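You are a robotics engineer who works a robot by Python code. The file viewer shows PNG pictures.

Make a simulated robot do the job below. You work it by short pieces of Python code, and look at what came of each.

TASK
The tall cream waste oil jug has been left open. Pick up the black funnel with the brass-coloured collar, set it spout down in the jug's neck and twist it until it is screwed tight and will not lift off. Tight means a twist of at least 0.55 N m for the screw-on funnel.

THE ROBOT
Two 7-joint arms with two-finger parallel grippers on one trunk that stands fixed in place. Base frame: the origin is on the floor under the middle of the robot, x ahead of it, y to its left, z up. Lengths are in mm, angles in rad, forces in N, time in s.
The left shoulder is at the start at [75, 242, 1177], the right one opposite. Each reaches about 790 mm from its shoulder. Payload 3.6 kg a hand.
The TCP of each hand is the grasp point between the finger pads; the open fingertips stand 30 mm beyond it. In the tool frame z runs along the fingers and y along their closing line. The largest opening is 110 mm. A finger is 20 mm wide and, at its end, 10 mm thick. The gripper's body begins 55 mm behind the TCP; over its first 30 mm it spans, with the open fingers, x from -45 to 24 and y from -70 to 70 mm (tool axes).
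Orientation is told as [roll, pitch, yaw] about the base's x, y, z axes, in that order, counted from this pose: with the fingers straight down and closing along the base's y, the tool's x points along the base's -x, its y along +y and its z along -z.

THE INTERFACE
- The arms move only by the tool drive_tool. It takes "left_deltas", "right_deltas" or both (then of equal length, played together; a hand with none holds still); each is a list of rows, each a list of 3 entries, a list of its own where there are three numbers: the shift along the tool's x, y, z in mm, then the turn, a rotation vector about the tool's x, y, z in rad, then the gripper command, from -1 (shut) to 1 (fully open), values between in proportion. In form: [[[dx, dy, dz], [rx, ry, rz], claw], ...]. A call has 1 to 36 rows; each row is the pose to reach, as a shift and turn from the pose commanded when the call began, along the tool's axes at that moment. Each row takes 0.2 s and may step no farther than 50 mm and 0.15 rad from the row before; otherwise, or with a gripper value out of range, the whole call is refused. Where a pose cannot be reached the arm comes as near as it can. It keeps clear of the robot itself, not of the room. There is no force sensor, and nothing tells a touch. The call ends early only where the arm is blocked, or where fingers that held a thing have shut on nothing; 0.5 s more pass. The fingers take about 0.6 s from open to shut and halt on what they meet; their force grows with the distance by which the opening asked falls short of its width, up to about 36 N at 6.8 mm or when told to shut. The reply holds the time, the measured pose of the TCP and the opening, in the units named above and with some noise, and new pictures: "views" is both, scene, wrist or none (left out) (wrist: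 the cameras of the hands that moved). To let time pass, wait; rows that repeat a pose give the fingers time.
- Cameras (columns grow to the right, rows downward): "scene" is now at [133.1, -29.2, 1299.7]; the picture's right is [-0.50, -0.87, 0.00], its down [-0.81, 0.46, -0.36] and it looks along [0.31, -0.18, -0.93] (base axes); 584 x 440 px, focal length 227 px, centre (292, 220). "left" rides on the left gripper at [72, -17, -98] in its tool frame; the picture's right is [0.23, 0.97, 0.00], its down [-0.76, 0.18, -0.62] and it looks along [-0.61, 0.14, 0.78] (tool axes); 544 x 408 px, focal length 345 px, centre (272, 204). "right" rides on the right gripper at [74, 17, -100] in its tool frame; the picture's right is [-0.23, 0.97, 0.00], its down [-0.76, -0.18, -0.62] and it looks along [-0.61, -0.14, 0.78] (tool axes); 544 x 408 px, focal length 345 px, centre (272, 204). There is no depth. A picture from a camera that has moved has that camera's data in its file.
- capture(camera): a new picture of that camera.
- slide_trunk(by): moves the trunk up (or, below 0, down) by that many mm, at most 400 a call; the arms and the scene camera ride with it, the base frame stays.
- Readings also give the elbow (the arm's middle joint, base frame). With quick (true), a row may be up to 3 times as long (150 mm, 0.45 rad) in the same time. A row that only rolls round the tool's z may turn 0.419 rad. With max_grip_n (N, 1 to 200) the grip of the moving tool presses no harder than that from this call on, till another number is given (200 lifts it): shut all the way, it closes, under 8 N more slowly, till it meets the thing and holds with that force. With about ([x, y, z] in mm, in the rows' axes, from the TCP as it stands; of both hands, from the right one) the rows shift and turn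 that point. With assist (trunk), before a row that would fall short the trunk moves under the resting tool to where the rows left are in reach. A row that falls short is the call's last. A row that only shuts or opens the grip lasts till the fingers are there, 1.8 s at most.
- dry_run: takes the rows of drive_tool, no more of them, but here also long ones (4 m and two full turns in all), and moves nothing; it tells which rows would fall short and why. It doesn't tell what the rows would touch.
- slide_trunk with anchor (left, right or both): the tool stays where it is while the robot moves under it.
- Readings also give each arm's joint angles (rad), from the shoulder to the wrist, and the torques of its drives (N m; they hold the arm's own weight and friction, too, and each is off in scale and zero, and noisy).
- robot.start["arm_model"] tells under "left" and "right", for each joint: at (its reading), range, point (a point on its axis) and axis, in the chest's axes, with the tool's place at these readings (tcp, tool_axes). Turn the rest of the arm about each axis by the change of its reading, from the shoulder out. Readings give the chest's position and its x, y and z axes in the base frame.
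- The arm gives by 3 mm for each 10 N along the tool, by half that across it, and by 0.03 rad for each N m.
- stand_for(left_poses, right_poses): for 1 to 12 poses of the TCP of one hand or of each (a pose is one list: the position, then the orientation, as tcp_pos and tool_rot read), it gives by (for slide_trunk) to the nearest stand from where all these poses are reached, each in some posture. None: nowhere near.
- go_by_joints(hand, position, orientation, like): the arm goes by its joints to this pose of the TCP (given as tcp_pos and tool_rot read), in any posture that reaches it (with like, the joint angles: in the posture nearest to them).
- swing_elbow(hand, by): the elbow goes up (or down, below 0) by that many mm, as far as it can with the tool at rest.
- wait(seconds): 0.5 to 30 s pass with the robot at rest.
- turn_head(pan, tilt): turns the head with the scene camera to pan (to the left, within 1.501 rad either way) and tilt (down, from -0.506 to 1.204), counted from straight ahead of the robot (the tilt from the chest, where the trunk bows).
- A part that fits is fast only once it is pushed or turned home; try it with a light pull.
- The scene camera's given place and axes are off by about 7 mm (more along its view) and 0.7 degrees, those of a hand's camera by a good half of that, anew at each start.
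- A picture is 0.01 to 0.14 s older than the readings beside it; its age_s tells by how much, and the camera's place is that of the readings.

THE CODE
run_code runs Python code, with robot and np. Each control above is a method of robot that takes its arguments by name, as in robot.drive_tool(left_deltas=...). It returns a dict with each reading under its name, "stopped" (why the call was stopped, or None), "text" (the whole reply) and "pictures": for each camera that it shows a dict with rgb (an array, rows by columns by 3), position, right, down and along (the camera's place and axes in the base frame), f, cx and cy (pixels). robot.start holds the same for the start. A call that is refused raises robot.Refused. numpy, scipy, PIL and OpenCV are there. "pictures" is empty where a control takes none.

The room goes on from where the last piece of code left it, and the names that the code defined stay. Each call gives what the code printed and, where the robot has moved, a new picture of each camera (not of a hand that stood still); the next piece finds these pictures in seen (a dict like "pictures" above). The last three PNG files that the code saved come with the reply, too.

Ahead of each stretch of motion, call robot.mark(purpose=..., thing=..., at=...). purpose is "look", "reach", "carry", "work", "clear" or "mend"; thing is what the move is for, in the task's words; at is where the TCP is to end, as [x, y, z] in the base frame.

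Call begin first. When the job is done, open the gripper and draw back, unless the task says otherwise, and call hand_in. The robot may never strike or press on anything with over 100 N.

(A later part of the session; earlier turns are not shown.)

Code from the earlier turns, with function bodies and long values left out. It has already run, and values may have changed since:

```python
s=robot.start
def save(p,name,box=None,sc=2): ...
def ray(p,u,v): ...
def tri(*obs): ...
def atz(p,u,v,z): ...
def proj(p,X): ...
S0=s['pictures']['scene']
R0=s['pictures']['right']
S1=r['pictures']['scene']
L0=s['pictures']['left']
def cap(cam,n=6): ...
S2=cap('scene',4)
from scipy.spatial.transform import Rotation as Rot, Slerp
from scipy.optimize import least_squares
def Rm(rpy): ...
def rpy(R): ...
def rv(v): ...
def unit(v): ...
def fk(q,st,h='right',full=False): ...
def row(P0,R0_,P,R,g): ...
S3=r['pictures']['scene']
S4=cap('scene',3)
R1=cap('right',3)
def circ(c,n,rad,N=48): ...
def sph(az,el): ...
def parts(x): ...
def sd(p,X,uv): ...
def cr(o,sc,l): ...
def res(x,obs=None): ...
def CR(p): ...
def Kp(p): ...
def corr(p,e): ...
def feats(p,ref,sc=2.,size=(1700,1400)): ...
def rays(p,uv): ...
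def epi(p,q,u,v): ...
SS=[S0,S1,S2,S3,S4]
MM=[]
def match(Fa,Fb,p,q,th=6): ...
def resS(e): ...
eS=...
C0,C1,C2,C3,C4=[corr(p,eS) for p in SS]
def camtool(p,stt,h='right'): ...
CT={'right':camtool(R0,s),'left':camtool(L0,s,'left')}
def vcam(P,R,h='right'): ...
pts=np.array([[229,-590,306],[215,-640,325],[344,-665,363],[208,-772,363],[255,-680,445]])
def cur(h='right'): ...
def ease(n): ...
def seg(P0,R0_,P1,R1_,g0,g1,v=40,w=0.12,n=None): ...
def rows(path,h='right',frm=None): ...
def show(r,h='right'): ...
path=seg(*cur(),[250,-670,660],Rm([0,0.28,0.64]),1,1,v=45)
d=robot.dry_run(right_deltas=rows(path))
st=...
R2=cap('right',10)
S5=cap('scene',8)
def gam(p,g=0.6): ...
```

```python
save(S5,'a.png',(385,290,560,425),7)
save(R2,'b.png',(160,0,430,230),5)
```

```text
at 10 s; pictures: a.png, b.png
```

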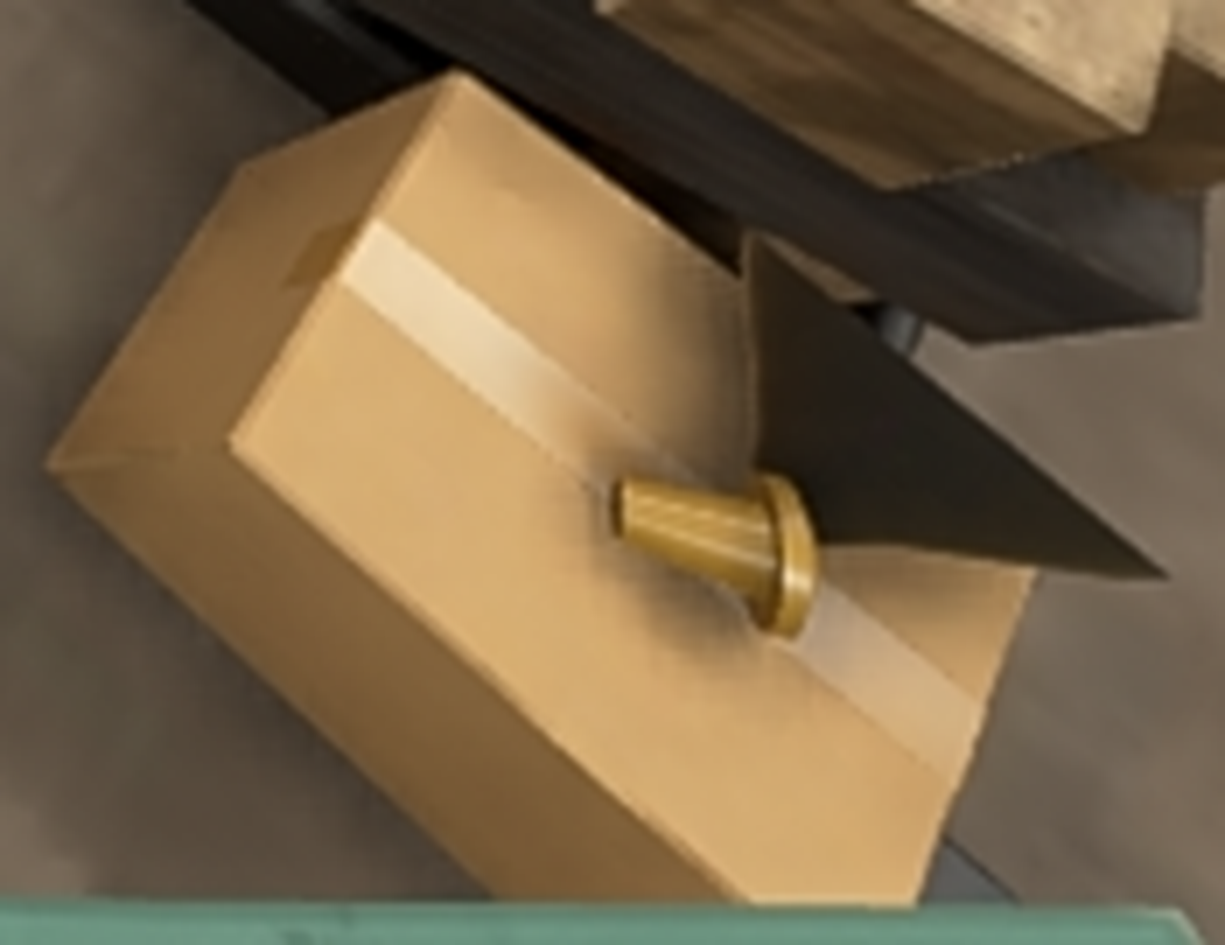

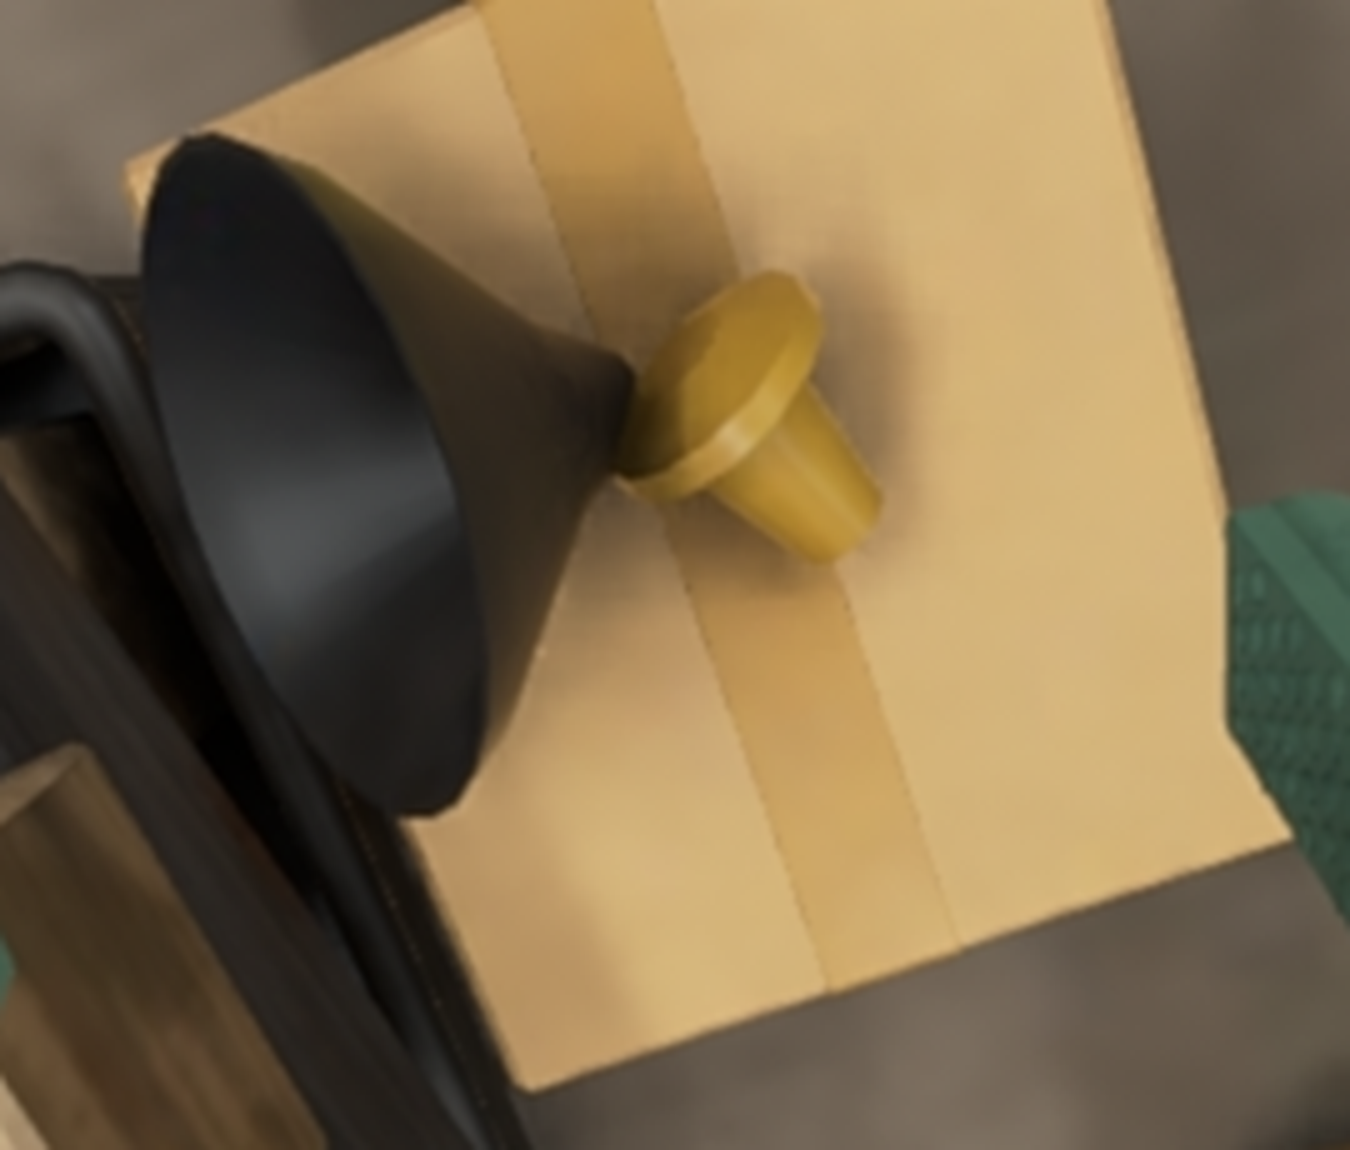

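```python
V={'S0':S0,'S1':S1,'S2':S2,'S3':S3,'S4':S4,'S5':S5,'R0':R0,'R1':R1,'R2':R2,'L0':L0}
def s5(x,y):return ('S5',385+x/7,290+y/7)
def r2(x,y):return ('R2',160+x/5,y/5)
TP=[([s5(457,69),r2(530,1090),('R1',868/6,850/6),('R0',980/6,662/6),('S2',300+130/12,210+358/12),('S0',335+27,170+22.3)],'box'),
([s5(376,222),r2(831,992),('R1',1000/6,530/6),('R0',1097/6,375/6)],'box'),
([s5(342,277),r2(960,945),('R1',1063/6,382/6),('R0',1155/6,245/6)],'box'),
([s5(1036,570),r2(125,168)],'box'),
([s5(980,720),r2(480,5)],'box'),
([('S0',274.9,232),('S1',374,323.5),('S2',238.3,312.5),('S3',321.8,288),('S4',329,297.5),('R0',541,56)],None),
([('S3',150,256),('S4',123,258.5),('S0',521/6,240+322/6),('S1',140+634/6,110+586/6),('L0',427,65)],None),
]
def parts(x):
    c=x[:3];a=sph(x[3],x[4]);b=sph(x[5],x[6]);Ls,r0,r1,rc,tc=x[7:12];m=x[12:15];H,Rr,rn,H2,rn2=x[15:20]
    return dict(spout=np.vstack([circ(c-a*Ls,a,r0),circ(c,a,r1)]),collar=np.vstack([circ(c,a,rc),circ(c+a*tc,a,rc)]),top=circ(c+a*tc,a,rc),
      bowl=np.vstack([circ(m-b*H,b,rn),circ(m,b,Rr)]),rim=circ(m,b,Rr),neck=np.vstack([circ(m-b*H,b,rn),circ(m-b*H2,b,rn2)]))
OBS=[('S5','spout',cr((460,310),12,[(150,630),(170,577),(170,686),(280,593),(360,603),(280,737),(350,772)])),
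('S5','collar',cr((460,310),12,[(425,568),(445,854),(503,720),(480,620),(487,805),(397,828)])),
('S5','bowl',cr((460,310),12,[(378,152),(1105,752),(378,300),(388,420),(750,707),(850,727),(500,250),(800,492),(1000,660)])),
('S5','neck',cr((460,310),12,[(395,530),(560,692)])),
('R2','rim',cr((160,0),5,[(205,133),(142,250),(160,190),(155,400),(185,530),(425,817),(470,780),(487,680),(470,540),(430,410),(350,250),(280,170)])),
('R2','bowl',cr((160,0),5,[(400,235),(480,287),(520,690),(560,575)])),
('R2','neck',cr((255,40),12,[(200,320),(300,355),(345,372),(385,425),(300,675)])),
('R2','collar',cr((255,40),12,[(720,167),(600,215),(500,288),(400,420),(335,650),(470,727),(540,705),(830,290),(795,205),(820,380)])),
('R2','top',cr((255,40),12,[(400,668),(470,635),(600,530),(700,415)])),
('R2','spout',cr((255,40),12,[(850,505),(930,630),(977,720),(940,810),(840,876),(700,795),(600,722)])),
('R0','bowl',cr((0,0),6,[(547,513),(520,330),(490,200),(100,255),(300,388),(50,22)])),
('R0','collar',cr((0,0),6,[(425,76),(468,76),(385,5)])),
('R0','spout',cr((0,0),6,[(500,20),(670,10)])),
('R1','bowl',cr((0,0),6,[(330,700),(290,480),(250,360),(100,595),(200,645)])),
('R1','collar',cr((0,0),6,[(145,194),(210,195),(45,5),(90,110)])),
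('R1','spout',cr((0,0),6,[(465,100),(250,120),(452,10),(350,112)]))]
def tri0(obs):
    A=np.zeros((3,3));b=np.zeros(3)
    for p,u,v in obs:
        o,d=ray(p,u,v);M=np.eye(3)-np.outer(d,d);A+=M;b+=M@o
    return np.linalg.solve(A,b)
def cams(E):return {k:corr(p,E['SRL'.index(k[0])*6:][:6]) for k,p in V.items()}
MMs=[]
for i,j,u,v in MM:
    k=np.abs(epi(corr(SS[i],eS),corr(SS[j],eS),u,v))<0.3;MMs.append((i,j,u[k][::4],v[k][::4]))
def resE(E,zb):
    C=cams(E);o=[]
    for obs,kind in TP:
        ob=[(C[k],u,v) for k,u,v in obs];X=tri0(ob)
        o+=[(proj(p,X)-[u,v])/0.6 for p,u,v in ob]
        if kind=='box':o.append([(X[2]-zb)/1.5])
    o+=[epi(C['S%d'%i],C['S%d'%j],u,v)/0.8 for i,j,u,v in MMs]
    o.append(E/np.array([.007]*3+[4,4,6]+([.004]*3+[2.3,2.3,3.5])*2))
    return C,o
def res(z):
    x=z[:20];C,o=resE(z[21:],z[20]);P=parts(x)
    o+=[sd(C[p],P[k],uv)/0.5 for p,k,uv in OBS]
    return np.concatenate(o)
z0=np.r_[220,-655,300,-1.75,0.3,-0.9,0.5,55,13,20,32,10,290,-750,340,75,87,28,105,15,270,eS,np.zeros(12)]
xs=np.r_[[1,1,1,.01,.01,.01,.01],np.ones(14),([.005]*3+[2]*3)*3]
f=least_squares(res,z0,x_scale=xs,loss='soft_l1');z=f.x;xf=z[:20];E=z[21:]
print(xf,z[20],np.sqrt(np.mean(f.fun[-70:]**2)));print((E*([1000]*3+[1]*3)[:6*1][0]).shape,E.reshape(3,6)*([1000]*3+[1]*3))
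a=sph(*xf[3:5]);b=sph(*xf[5:7]);print(a,b,np.degrees(np.arccos(a@b)),np.degrees(np.arctan((xf[16]-xf[17])/xf[15])))
for k,v in parts(xf).items():print(k,v.min(0),v.max(0))
print('neck end',xf[12:15]-b*xf[18],'collar top',xf[:3]+a*xf[11])
print(f.fun[:60].round(1))
```

```text
[ 224.977 -659.263  291.3     -1.919    0.342   -0.876    0.62    52.495   13.173   20.933   33.402   10.576  289.872 -748.613  324.033   79.999
   86.122   23.778  100.696   12.389] 256.42574819567574 1.1843031490273292
(18,) [[ 6.058 -4.141 -5.429  1.171 -1.473  1.011]
 [ 2.538 -0.673  0.532 -0.594 -0.168 -0.093]
 [ 2.673  3.116 -0.007  1.526 -1.315 -3.348]]
[-0.322 -0.885  0.335] [ 0.521 -0.625  0.581] 54.504909032188806 37.929853978692414
spout [ 205.196 -668.991  261.307] [ 254.32  -606.662  310.987]
collar [ 190.01  -684.15   259.888] [ 256.541 -643.74   326.259]
top [ 190.01  -684.15   263.435] [ 253.137 -653.105  326.259]
bowl [ 216.403 -815.813  253.954] [ 363.34  -680.034  394.112]
rim [ 216.403 -815.813  253.954] [ 363.34  -681.414  394.112]
neck [ 226.808 -717.141  255.482] [ 268.451 -675.978  296.93 ]
neck end [ 237.376 -685.644  265.563] collar top [ 221.573 -668.627  294.847]
[  0.3   0.7  -1.2   1.1   0.4   1.2  -0.2  -0.   -0.2   0.2   0.1   0.4   0.2   0.   -0.6   0.5  -0.9  -0.3   0.3   0.4  -0.5   1.8  -0.4   0.8
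  -0.2   0.9  -0.7   1.   -0.4   0.4   2.1  -1.9  -6.5   6.  -12.7 -18.2  -0.6  -1.3   0.9  -2.7  -4.4   0.    0.1  -0.5  -0.3   0.2   0.2   0.5
  -0.2   0.1  -0.5   0.5  -0.6   0.8   0.5   0.4  -1.1  -0.2   0.4  -0.5]
at 10 s; pictures: none, as the robot has not moved
```

```python
robot.mark(purpose='look',thing='black funnel with the brass-coloured collar',at=st['right_tcp_pos'])
st=robot.turn_head(pan=-1.35,tilt=0.9);S6=cap('scene',5)
print({a:b for a,b in S6.items() if a!='rgb'})
save(gam(S6,.75),'a.png',None,2.5)
save(gam(S5,.7),'b.png',None,2.5)
save(gam(R2,.7),'c.png',None,2.5)
```

```text
{'position': array([ 165.8,  -78.7, 1185.6]), 'right': array([-0.975, -0.222,  0.001]), 'down': array([-0.174,  0.764, -0.621]), 'along': array([ 0.137, -0.606, -0.784]), 'f': 227.3, 'cx': 292.0, 'cy': 220.0, 'age_s': 0.033}
at 12 s; pictures: scene, a.png, b.png, c.png
```

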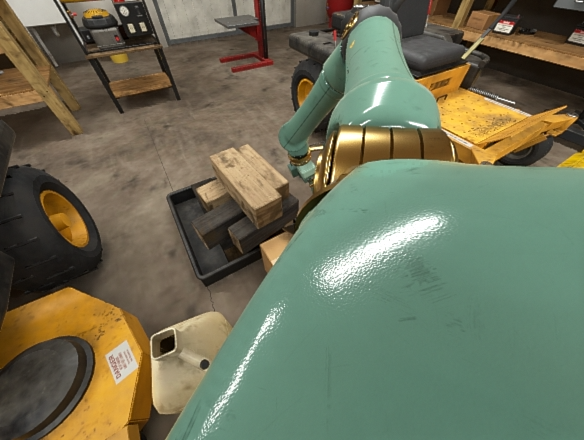

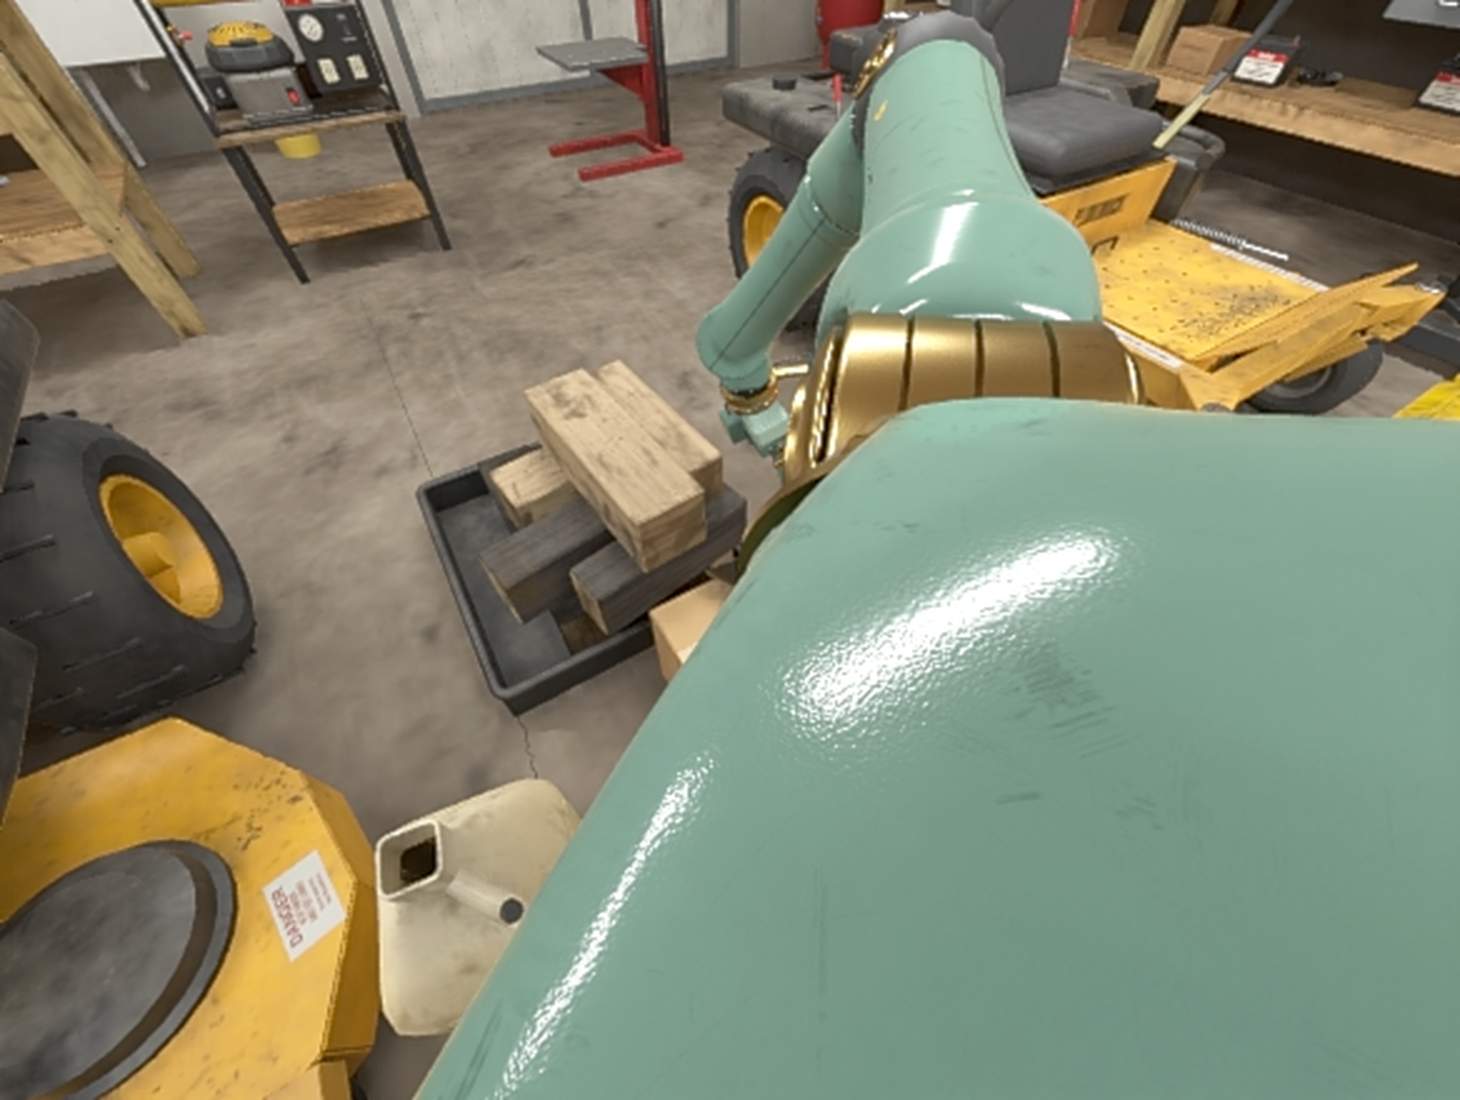

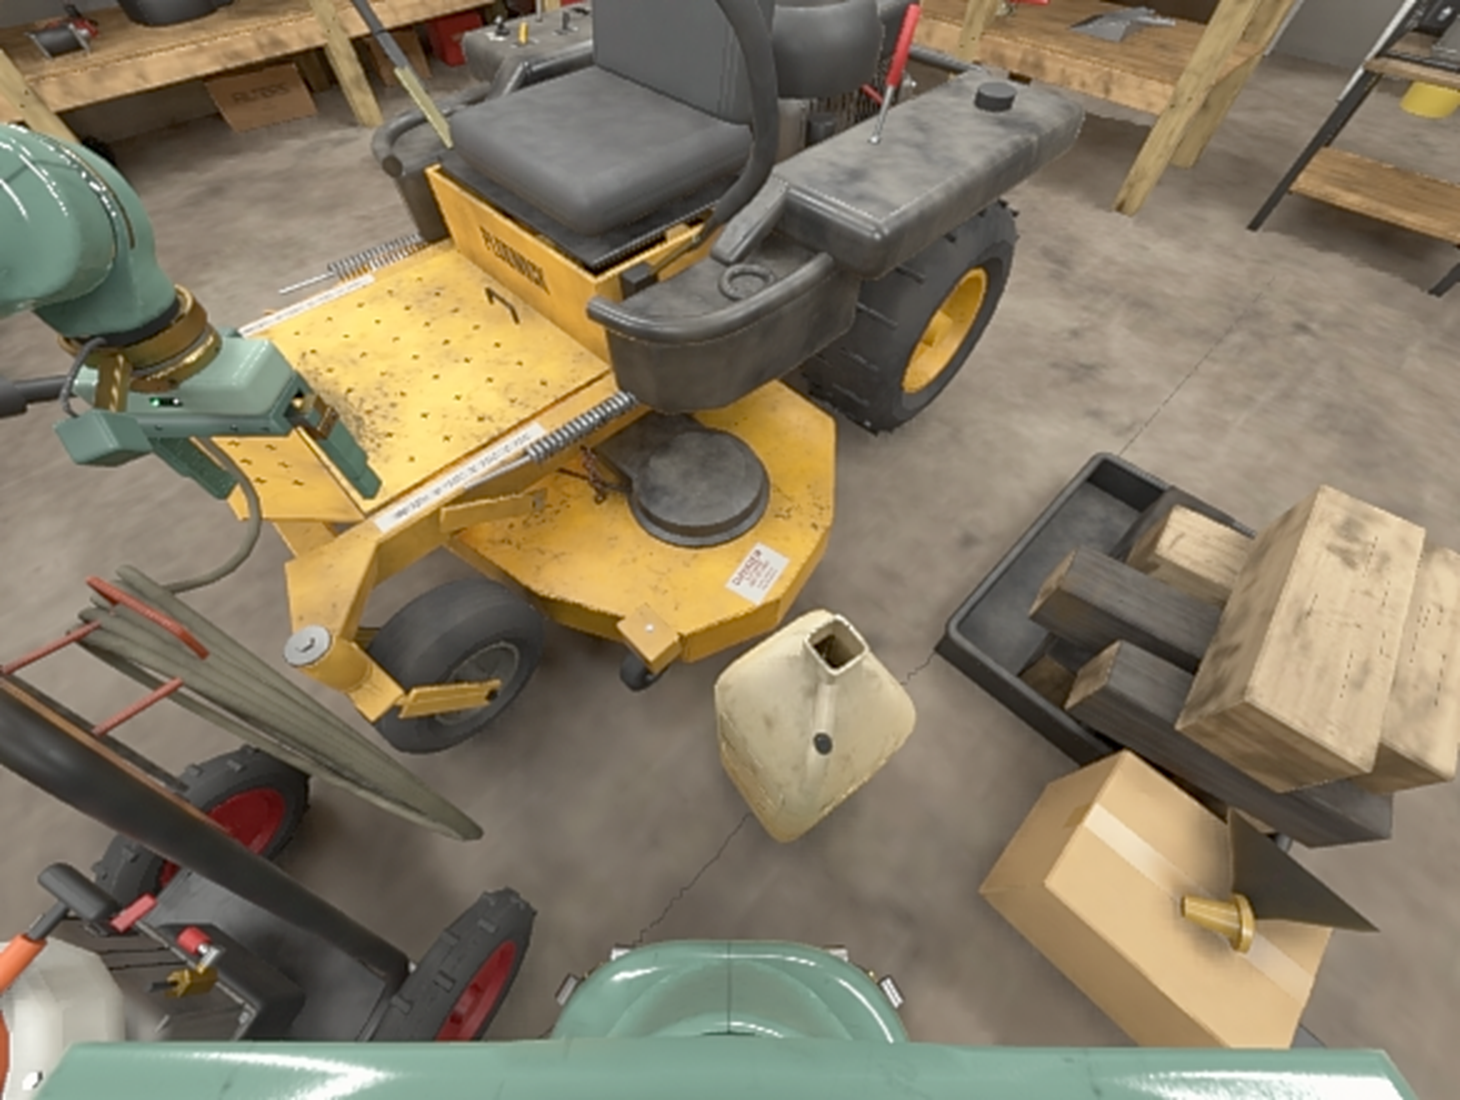

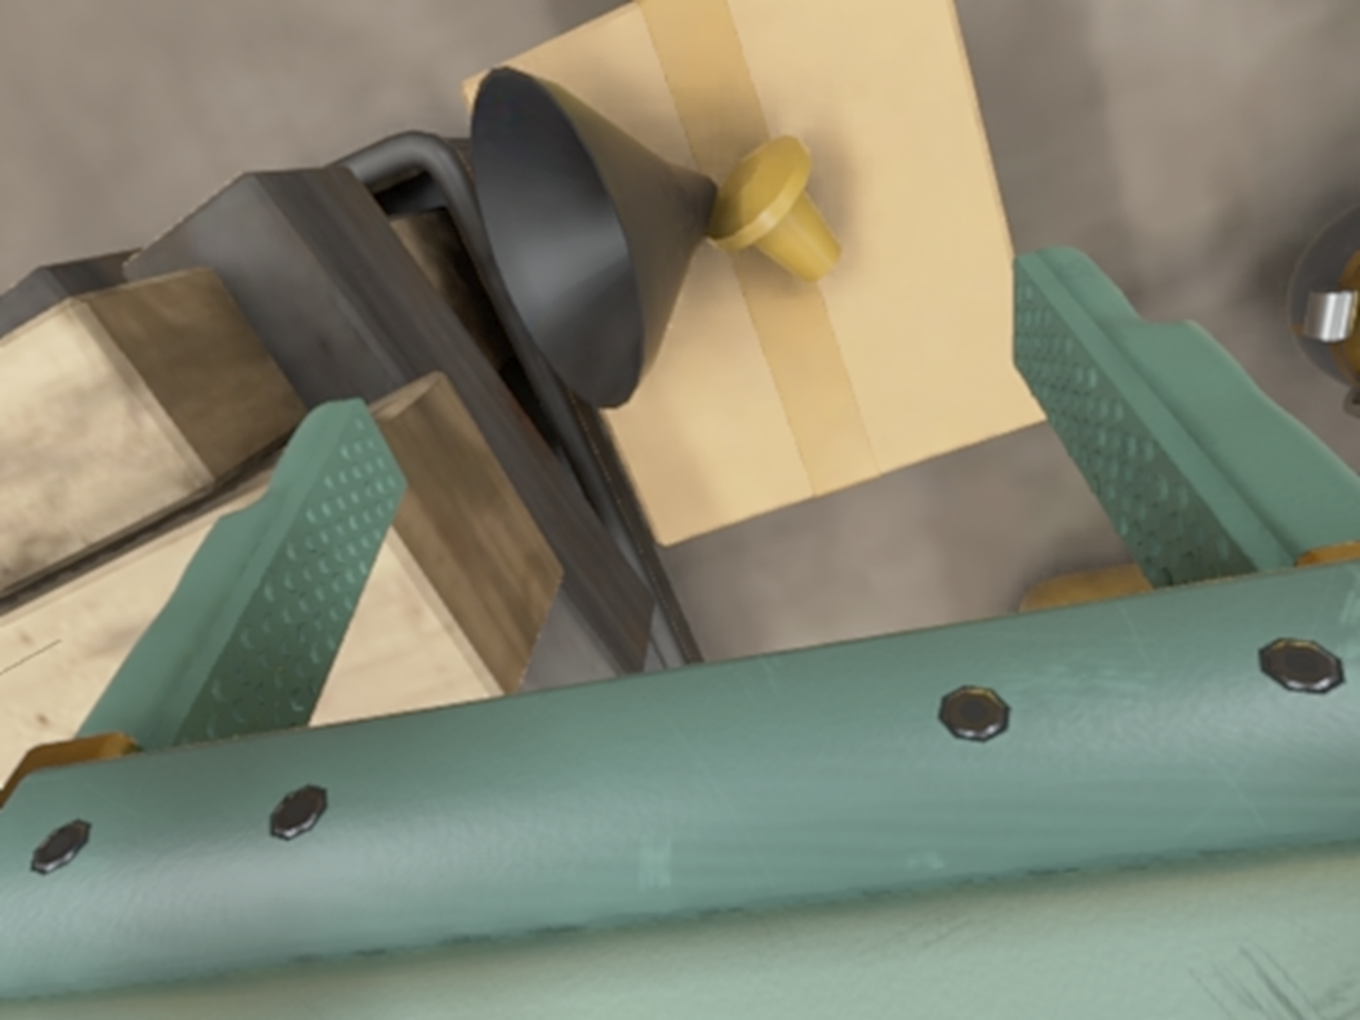

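```python
robot.mark(purpose='reach',thing='black funnel with the brass-coloured collar',at=[250,-670,520])
st=robot.turn_head(pan=-0.15,tilt=0.9)
st=robot.swing_elbow(hand='left',by=90);show(st,'left');print(st['head pan, tilt'])
```

```text
None 15.1 {'tcp_pos': [520.7, 354.8, 841.6], 'tool_rot': [0.0, 0.002, 0.0], 'width': 109.9, 'joint angles': [2.344, 1.079, -2.222, 1.84, 2.178, -1.545, 1.122], 'joint torques': [11.65, -3.19, 3.03, -0.44, 0.22, -0.11, -0.12], 'elbow': [280.9, 505.1, 1106.9]} [106.7, -0.9, 1048.8]
[-0.15, 0.901]
at 15 s; pictures: scene
```

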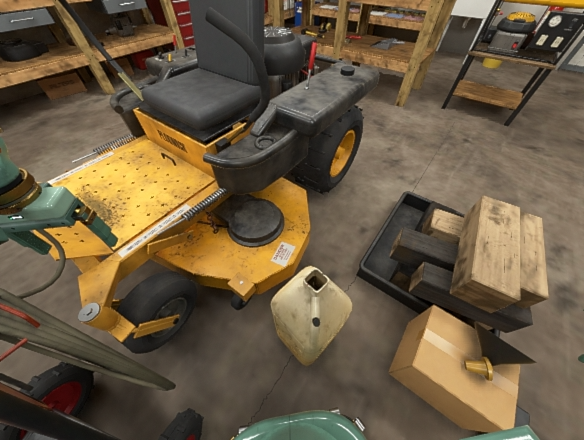

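```python
S7=seen['scene']
st=robot.slide_trunk(by=-145,anchor='left');show(st,'left');show(st);print(st['chest axes'],st['head pan, tilt'],st['trunk travel left (down, up)'])
R3=cap('right',8);S8=cap('scene',6)
print({a:b for a,b in S8.items() if a!='rgb'})
u,v=proj(R3,[228,-670,285]);print(u,v)
save(gam(R3,.7),'a.png',(int(u)-80,max(0,int(v)-70),int(u)+80,max(0,int(v)-70)+140),8)
save(gam(S8,.8),'b.png',None,2.5)
```

```text
None 17.9 {'tcp_pos': [521.0, 354.5, 841.6], 'tool_rot': [-0.002, 0.0, 0.0], 'width': 109.9, 'joint angles': [2.953, 1.218, -2.133, 2.016, 2.646, -2.093, 1.452], 'joint torques': [9.24, -6.15, 2.94, -1.56, 0.11, -0.04, -0.07], 'elbow': [288.9, 526.6, 984.5]} [178.6, -0.3, 904.9]
None 17.9 {'tcp_pos': [250.3, -670.5, 513.3], 'tool_rot': [-0.003, 0.273, 0.635], 'width': 110.2, 'joint angles': [0.307, 1.883, -1.131, 1.627, 1.934, -0.532, -0.665], 'joint torques': [2.97, 15.27, 0.93, -2.23, -0.07, -0.18, 0.02], 'elbow': [222.5, -548.3, 961.5]} [178.6, -0.3, 904.9]
[[0.8705, 0.0, -0.4922], [0.0, 1.0, -0.0001], [0.4922, 0.0001, 0.8705]] [-0.15, 0.901] [-18.0, 745.0]
{'position': array([ 317.9,  -12. , 1029.7]), 'right': array([-0.15 , -0.989,  0.   ]), 'down': array([-0.775,  0.117, -0.621]), 'along': array([ 0.614, -0.093, -0.784]), 'f': 227.3, 'cx': 292.0, 'cy': 220.0, 'age_s': 0.019}
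298.05040215085825 85.59408142190127
at 18 s; pictures: scene, right, a.png, b.png
```

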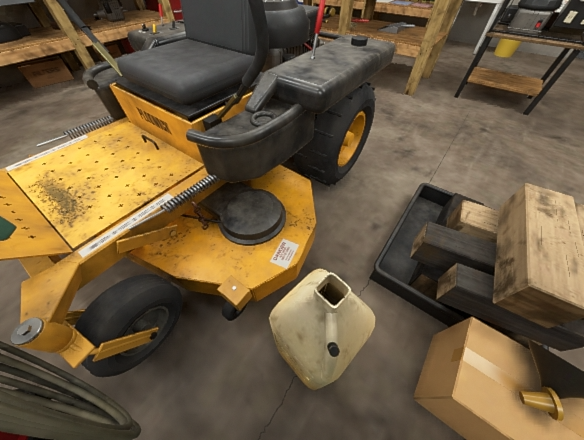

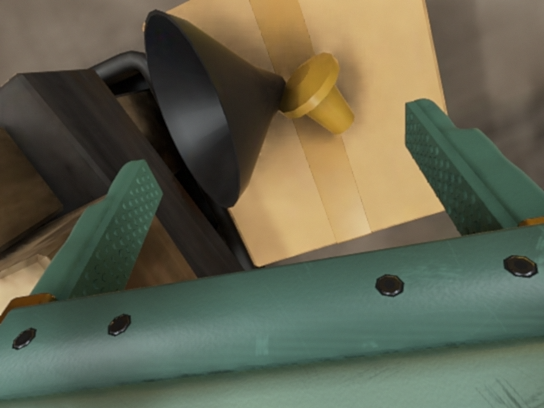

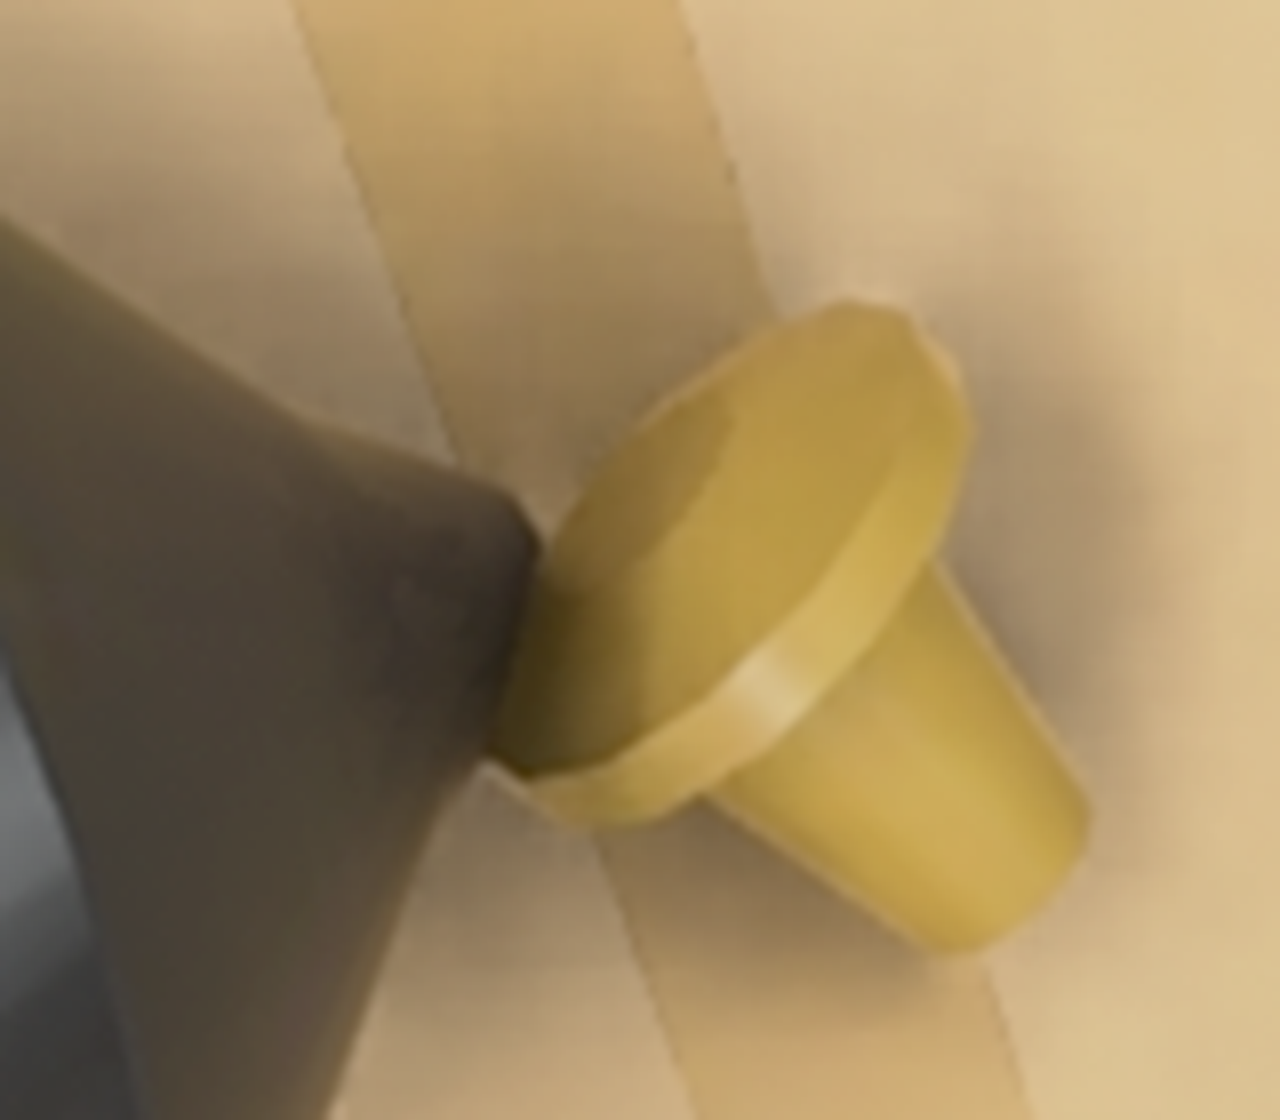

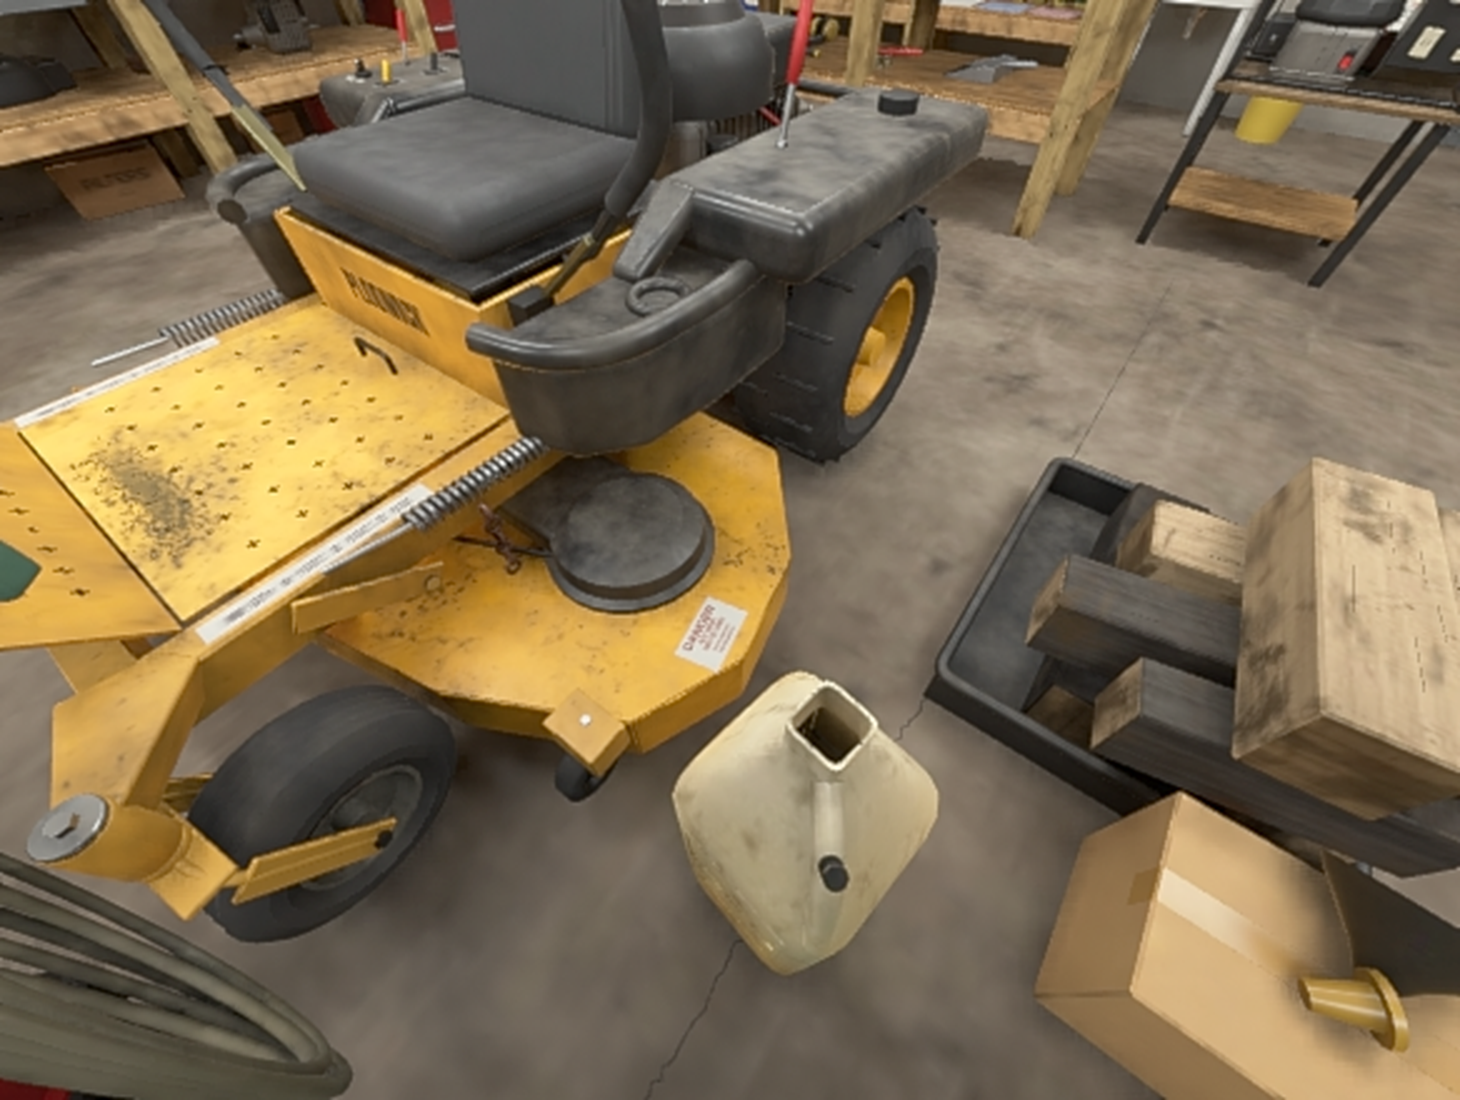

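```python
save(gam(R3,.7),'a.png',(130,0,450,280),4)
save(gam(S8,.8),'b.png',(300,260,370,365),11)
save(gam(S8,.8),'c.png',(454,305,584,440),9)
```

```text
at 18 s; pictures: a.png, b.png, c.png
```

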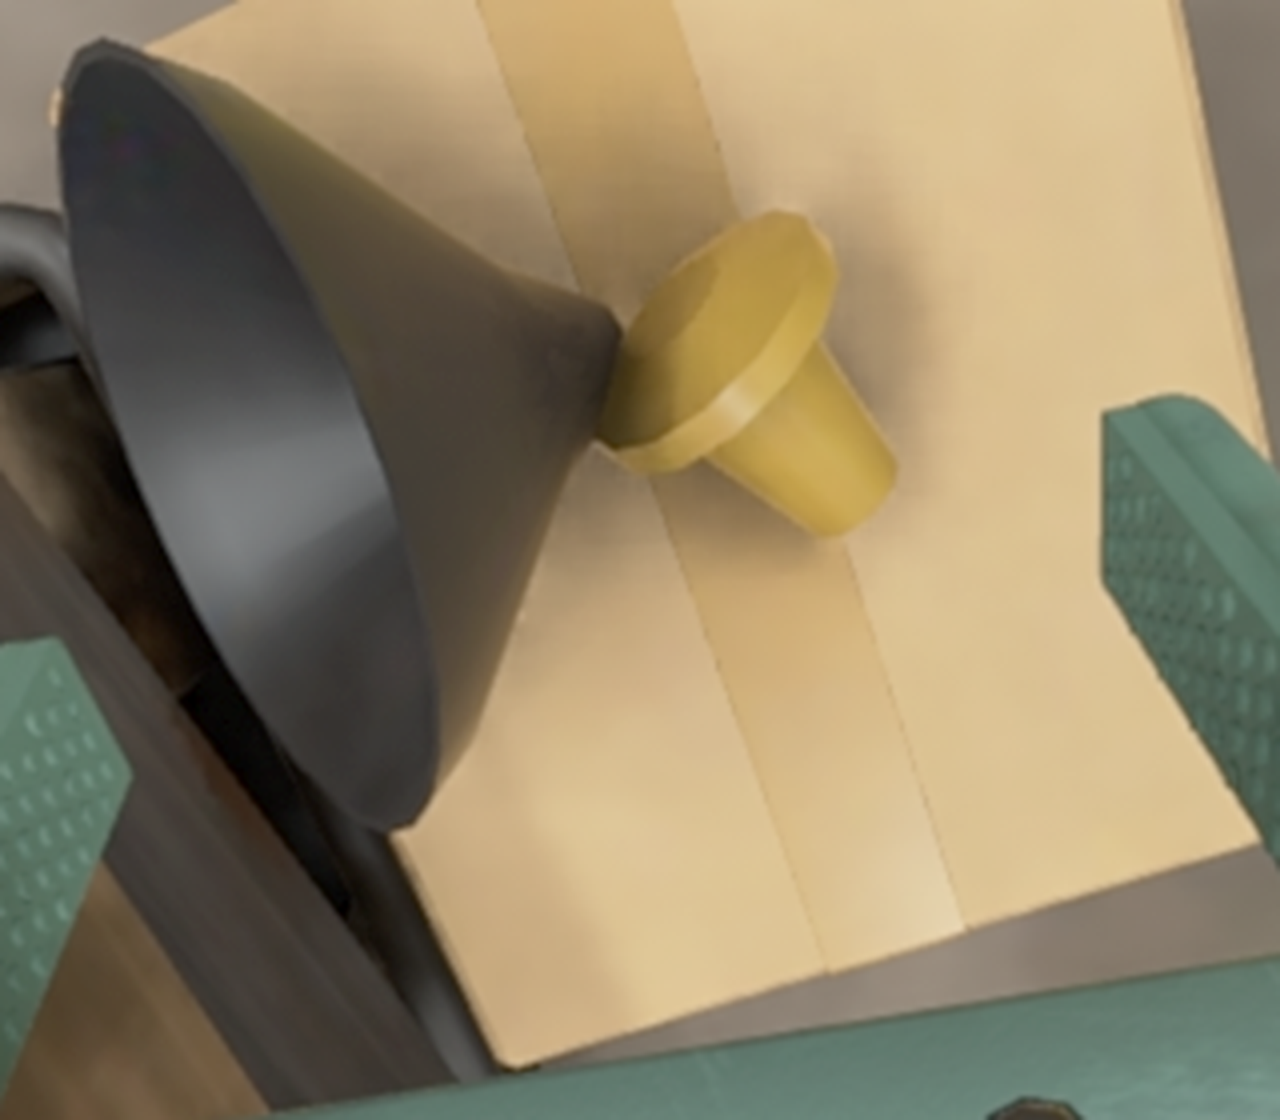

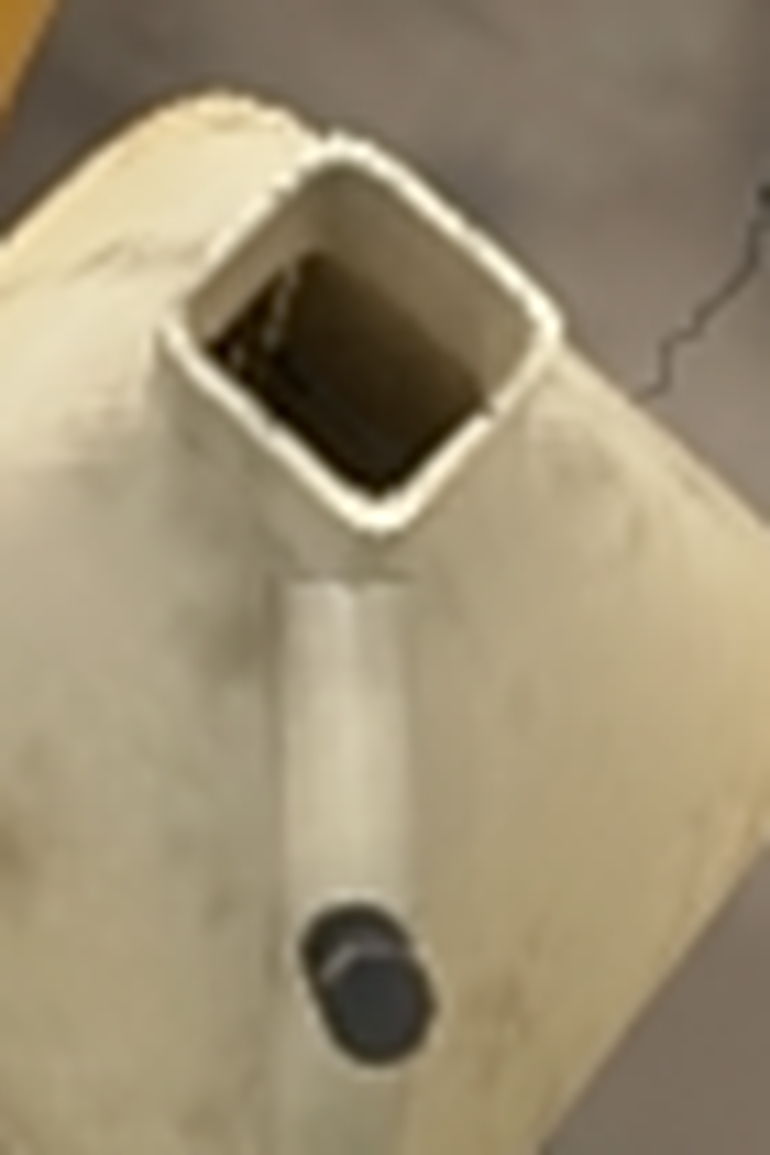

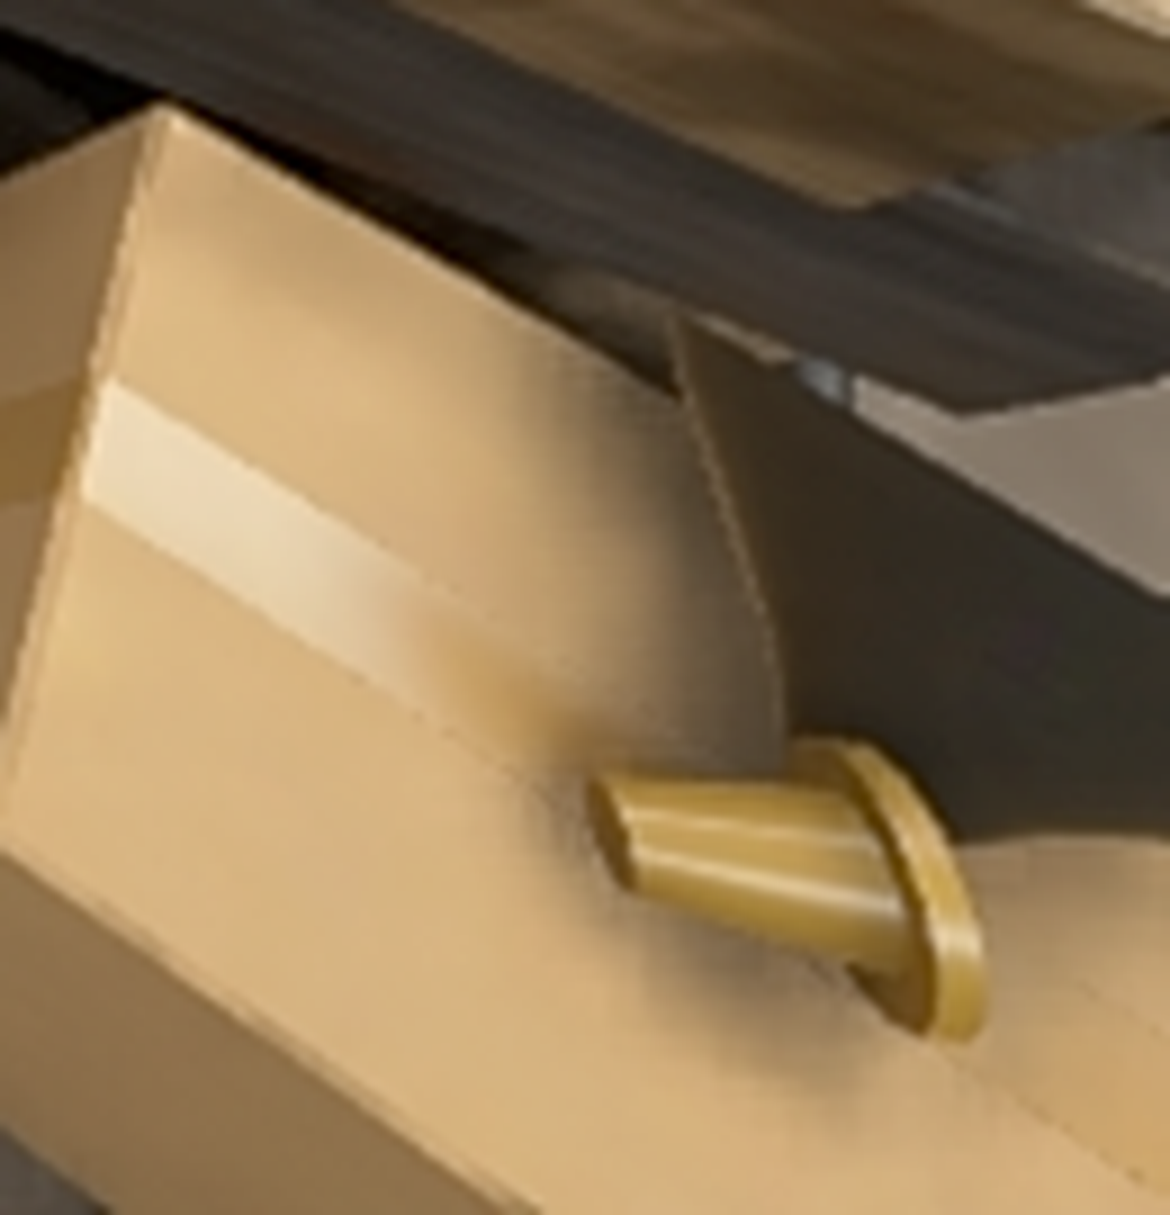

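```python
V.update(S6=S6,S7=S7,S8=S8,R3=R3)
def s8(x,y):return ('S8',454+x/9,305+y/9)
def r3(x,y):return ('R3',130+x/4,y/4)
TP[0][0].extend([s8(168,104),r3(514,1066)]);TP[1][0].extend([s8(112,378),r3(829,974)]);TP[2][0].extend([s8(84,492),r3(966,931)])
TP[5][0].append(('S8',300+380/11,260+1010/11))
TP=TP[:6]
OBS+=[('R3','rim',cr((130,0),4,[(103,40),(66,75),(58,160),(78,300),(150,490),(215,620),(392,830),(425,808),(440,720),(415,575),(360,395),(270,215),(190,92)])),
('R3','bowl',cr((130,0),4,[(300,127),(450,232),(490,690),(550,530)])),
('R3','neck',cr((218,15),8,[(400,447),(510,495),(541,545),(465,778)])),
('R3','collar',cr((218,15),8,[(850,298),(905,308),(955,360),(972,425),(950,515),(760,335),(650,412),(560,530),(485,760),(590,827),(660,817)])),
('R3','top',cr((218,15),8,[(530,777),(615,755),(720,680),(830,550)])),
('R3','spout',cr((218,15),8,[(970,610),(1050,735),(1091,820),(1050,900),(970,954),(850,895),(750,825)])),
('S8','spout',cr((454,305),9,[(590,778),(625,890),(595,840),(700,776),(760,780),(730,922),(820,953)])),
('S8','collar',cr((454,305),9,[(830,735),(955,1046),(988,990),(960,860),(910,780),(880,1005)])),
('S8','bowl',cr((454,305),9,[(668,315),(700,455),(750,590),(900,442),(1100,560),(1130,837)]))]
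SS=[V['S%d'%i] for i in range(9)];F=[feats(p,S3) for p in SS]
for i,j in[(8,5),(8,3),(6,2),(6,5),(7,5),(8,7),(8,6),(8,1)]:
    u,v=match(F[i],F[j],SS[i],SS[j]);k=np.abs(epi(corr(SS[i],eS),corr(SS[j],eS),u,v))<0.6;MMs.append((i,j,u[k][::4],v[k][::4]));print(i,j,k.sum(),len(k),end='; ')
def refit():
    global z,xf,E,C,a,b,f
    f=least_squares(res,z,x_scale=xs,loss='soft_l1');z=f.x;xf=z[:20];E=z[21:];C=cams(E)
    print('\n',xf,z[20],np.sqrt(np.mean(f.fun[-120:]**2)));print(E.reshape(3,6)*([1000]*3+[1]*3))
    a=sph(*xf[3:5]);b=sph(*xf[5:7]);print(a,b,np.degrees(np.arccos(a@b)))
    for k,v in parts(xf).items():print(k,v.min(0),v.max(0))
    print('neck end',xf[12:15]-b*xf[18],'collar top',xf[:3]+a*xf[11])
refit();print(f.fun[:70].round(1))
from scipy.ndimage import map_coordinates,gaussian_filter
from scipy.optimize import minimize
def neckpts(y,N=64,dr=0):
    t=np.linspace(0,2*np.pi,N,endpoint=False);n=y[6];rr=(np.abs(np.cos(t)/(y[4]+dr))**n+np.abs(np.sin(t)/(y[5]+dr))**n)**(-1/n)
    return np.c_[y[0]+rr*np.cos(t+y[3]),y[1]+rr*np.sin(t+y[3]),np.full(N,y[2])]
print(tri((C['S0'],265.3,202.7),(C['S1'],396,296.5),(C['S2'],218.8,285.5),(C['S3'],326,256),(C['S4'],334.7,258.5),(C['S8'],333,289.7),(C['S6'],164.5,343)))
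cs=[(342,143),(552,327),(380,522),(175,327)]
for zz in(550,570):
    q=np.array([atz(C['S8'],300+x/11,260+y/11,zz) for x,y in cs]);print(q,q.mean(0),np.linalg.norm(q-np.roll(q,1,0),axis=1))
save(R0,'a.png',(444,20,544,240),5)
```

```text
8 5 765 811; 8 3 436 460; 6 2 347 362; 6 5 346 358; 7 5 1328 1372; 8 7 750 804; 8 6 257 273; 8 1 252 274; 
 [ 224.066 -659.521  291.66    -1.923    0.34    -0.87     0.615   52.652   13.373   21.07    33.652    9.846  288.768 -748.362  325.73    80.26
   86.322   23.509  100.284   11.783] 258.89118745729246 1.4063394495160908
[[ 5.97  -3.615 -4.599  1.219 -1.536  0.227]
 [ 0.409 -1.181  0.014  0.124 -1.016 -2.583]
 [ 0.     0.     0.     0.     0.    -0.   ]]
[-0.325 -0.885  0.333] [ 0.527 -0.624  0.577] 55.01888888699064
spout [ 204.178 -669.324  261.538] [ 253.799 -606.694  311.491]
collar [ 189.102 -683.893  259.986] [ 255.831 -643.864  326.613]
top [ 189.102 -683.893  263.265] [ 252.632 -652.579  326.613]
bowl [ 215.429 -815.802  255.274] [ 362.107 -679.918  396.187]
rim [ 215.429 -815.802  255.274] [ 362.107 -680.923  396.187]
neck [ 225.924 -716.651  258.231] [ 266.457 -676.585  298.594]
neck end [ 235.934 -685.791  267.848] collar top [ 220.867 -668.236  294.939]
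[  0.5   0.6  -0.9   0.8  -0.1   1.1  -0.6  -0.4  -0.1   0.1   0.1   0.3  -1.1   0.6  -1.    1.8   0.3   0.2  -0.8   0.3  -0.9  -0.8   0.8   0.1
  -0.3  -0.6  -0.    1.4  -0.8   1.6  -0.3   0.6  -0.6   0.8  -1.1   1.5  -0.7   0.6  -0.4   0.6   0.8   0.1   1.6  -1.9  -6.7   6.2 -13.  -19.2
  -0.7  -1.4   1.   -2.9  -5.6   0.3   0.4  -0.5   0.2   0.7   0.3   0.7   0.2   0.5   0.2   3.1  -0.9  -1.8  -4.2   0.2  -0.1  -0. ]
(array([ 478.2, -117.7,  595.2]), [0.6, 0.8, 0.8, 1.8, 1.5, 0.6, 0.5])
[[ 533.8 -134.9  550. ]
 [ 489.6 -166.2  550. ]
 [ 457.7 -122.7  550. ]
 [ 500.3  -92.4  550. ]] [ 495.35 -129.05  550.  ] [54.116 54.16  53.943 52.277]
[[ 524.8 -129.9  570. ]
 [ 482.5 -159.8  570. ]
 [ 451.9 -118.2  570. ]
 [ 492.7  -89.1  570. ]] [ 487.975 -124.25   570.   ] [51.914 51.801 51.642 50.114]
at 18 s; pictures: a.png
```

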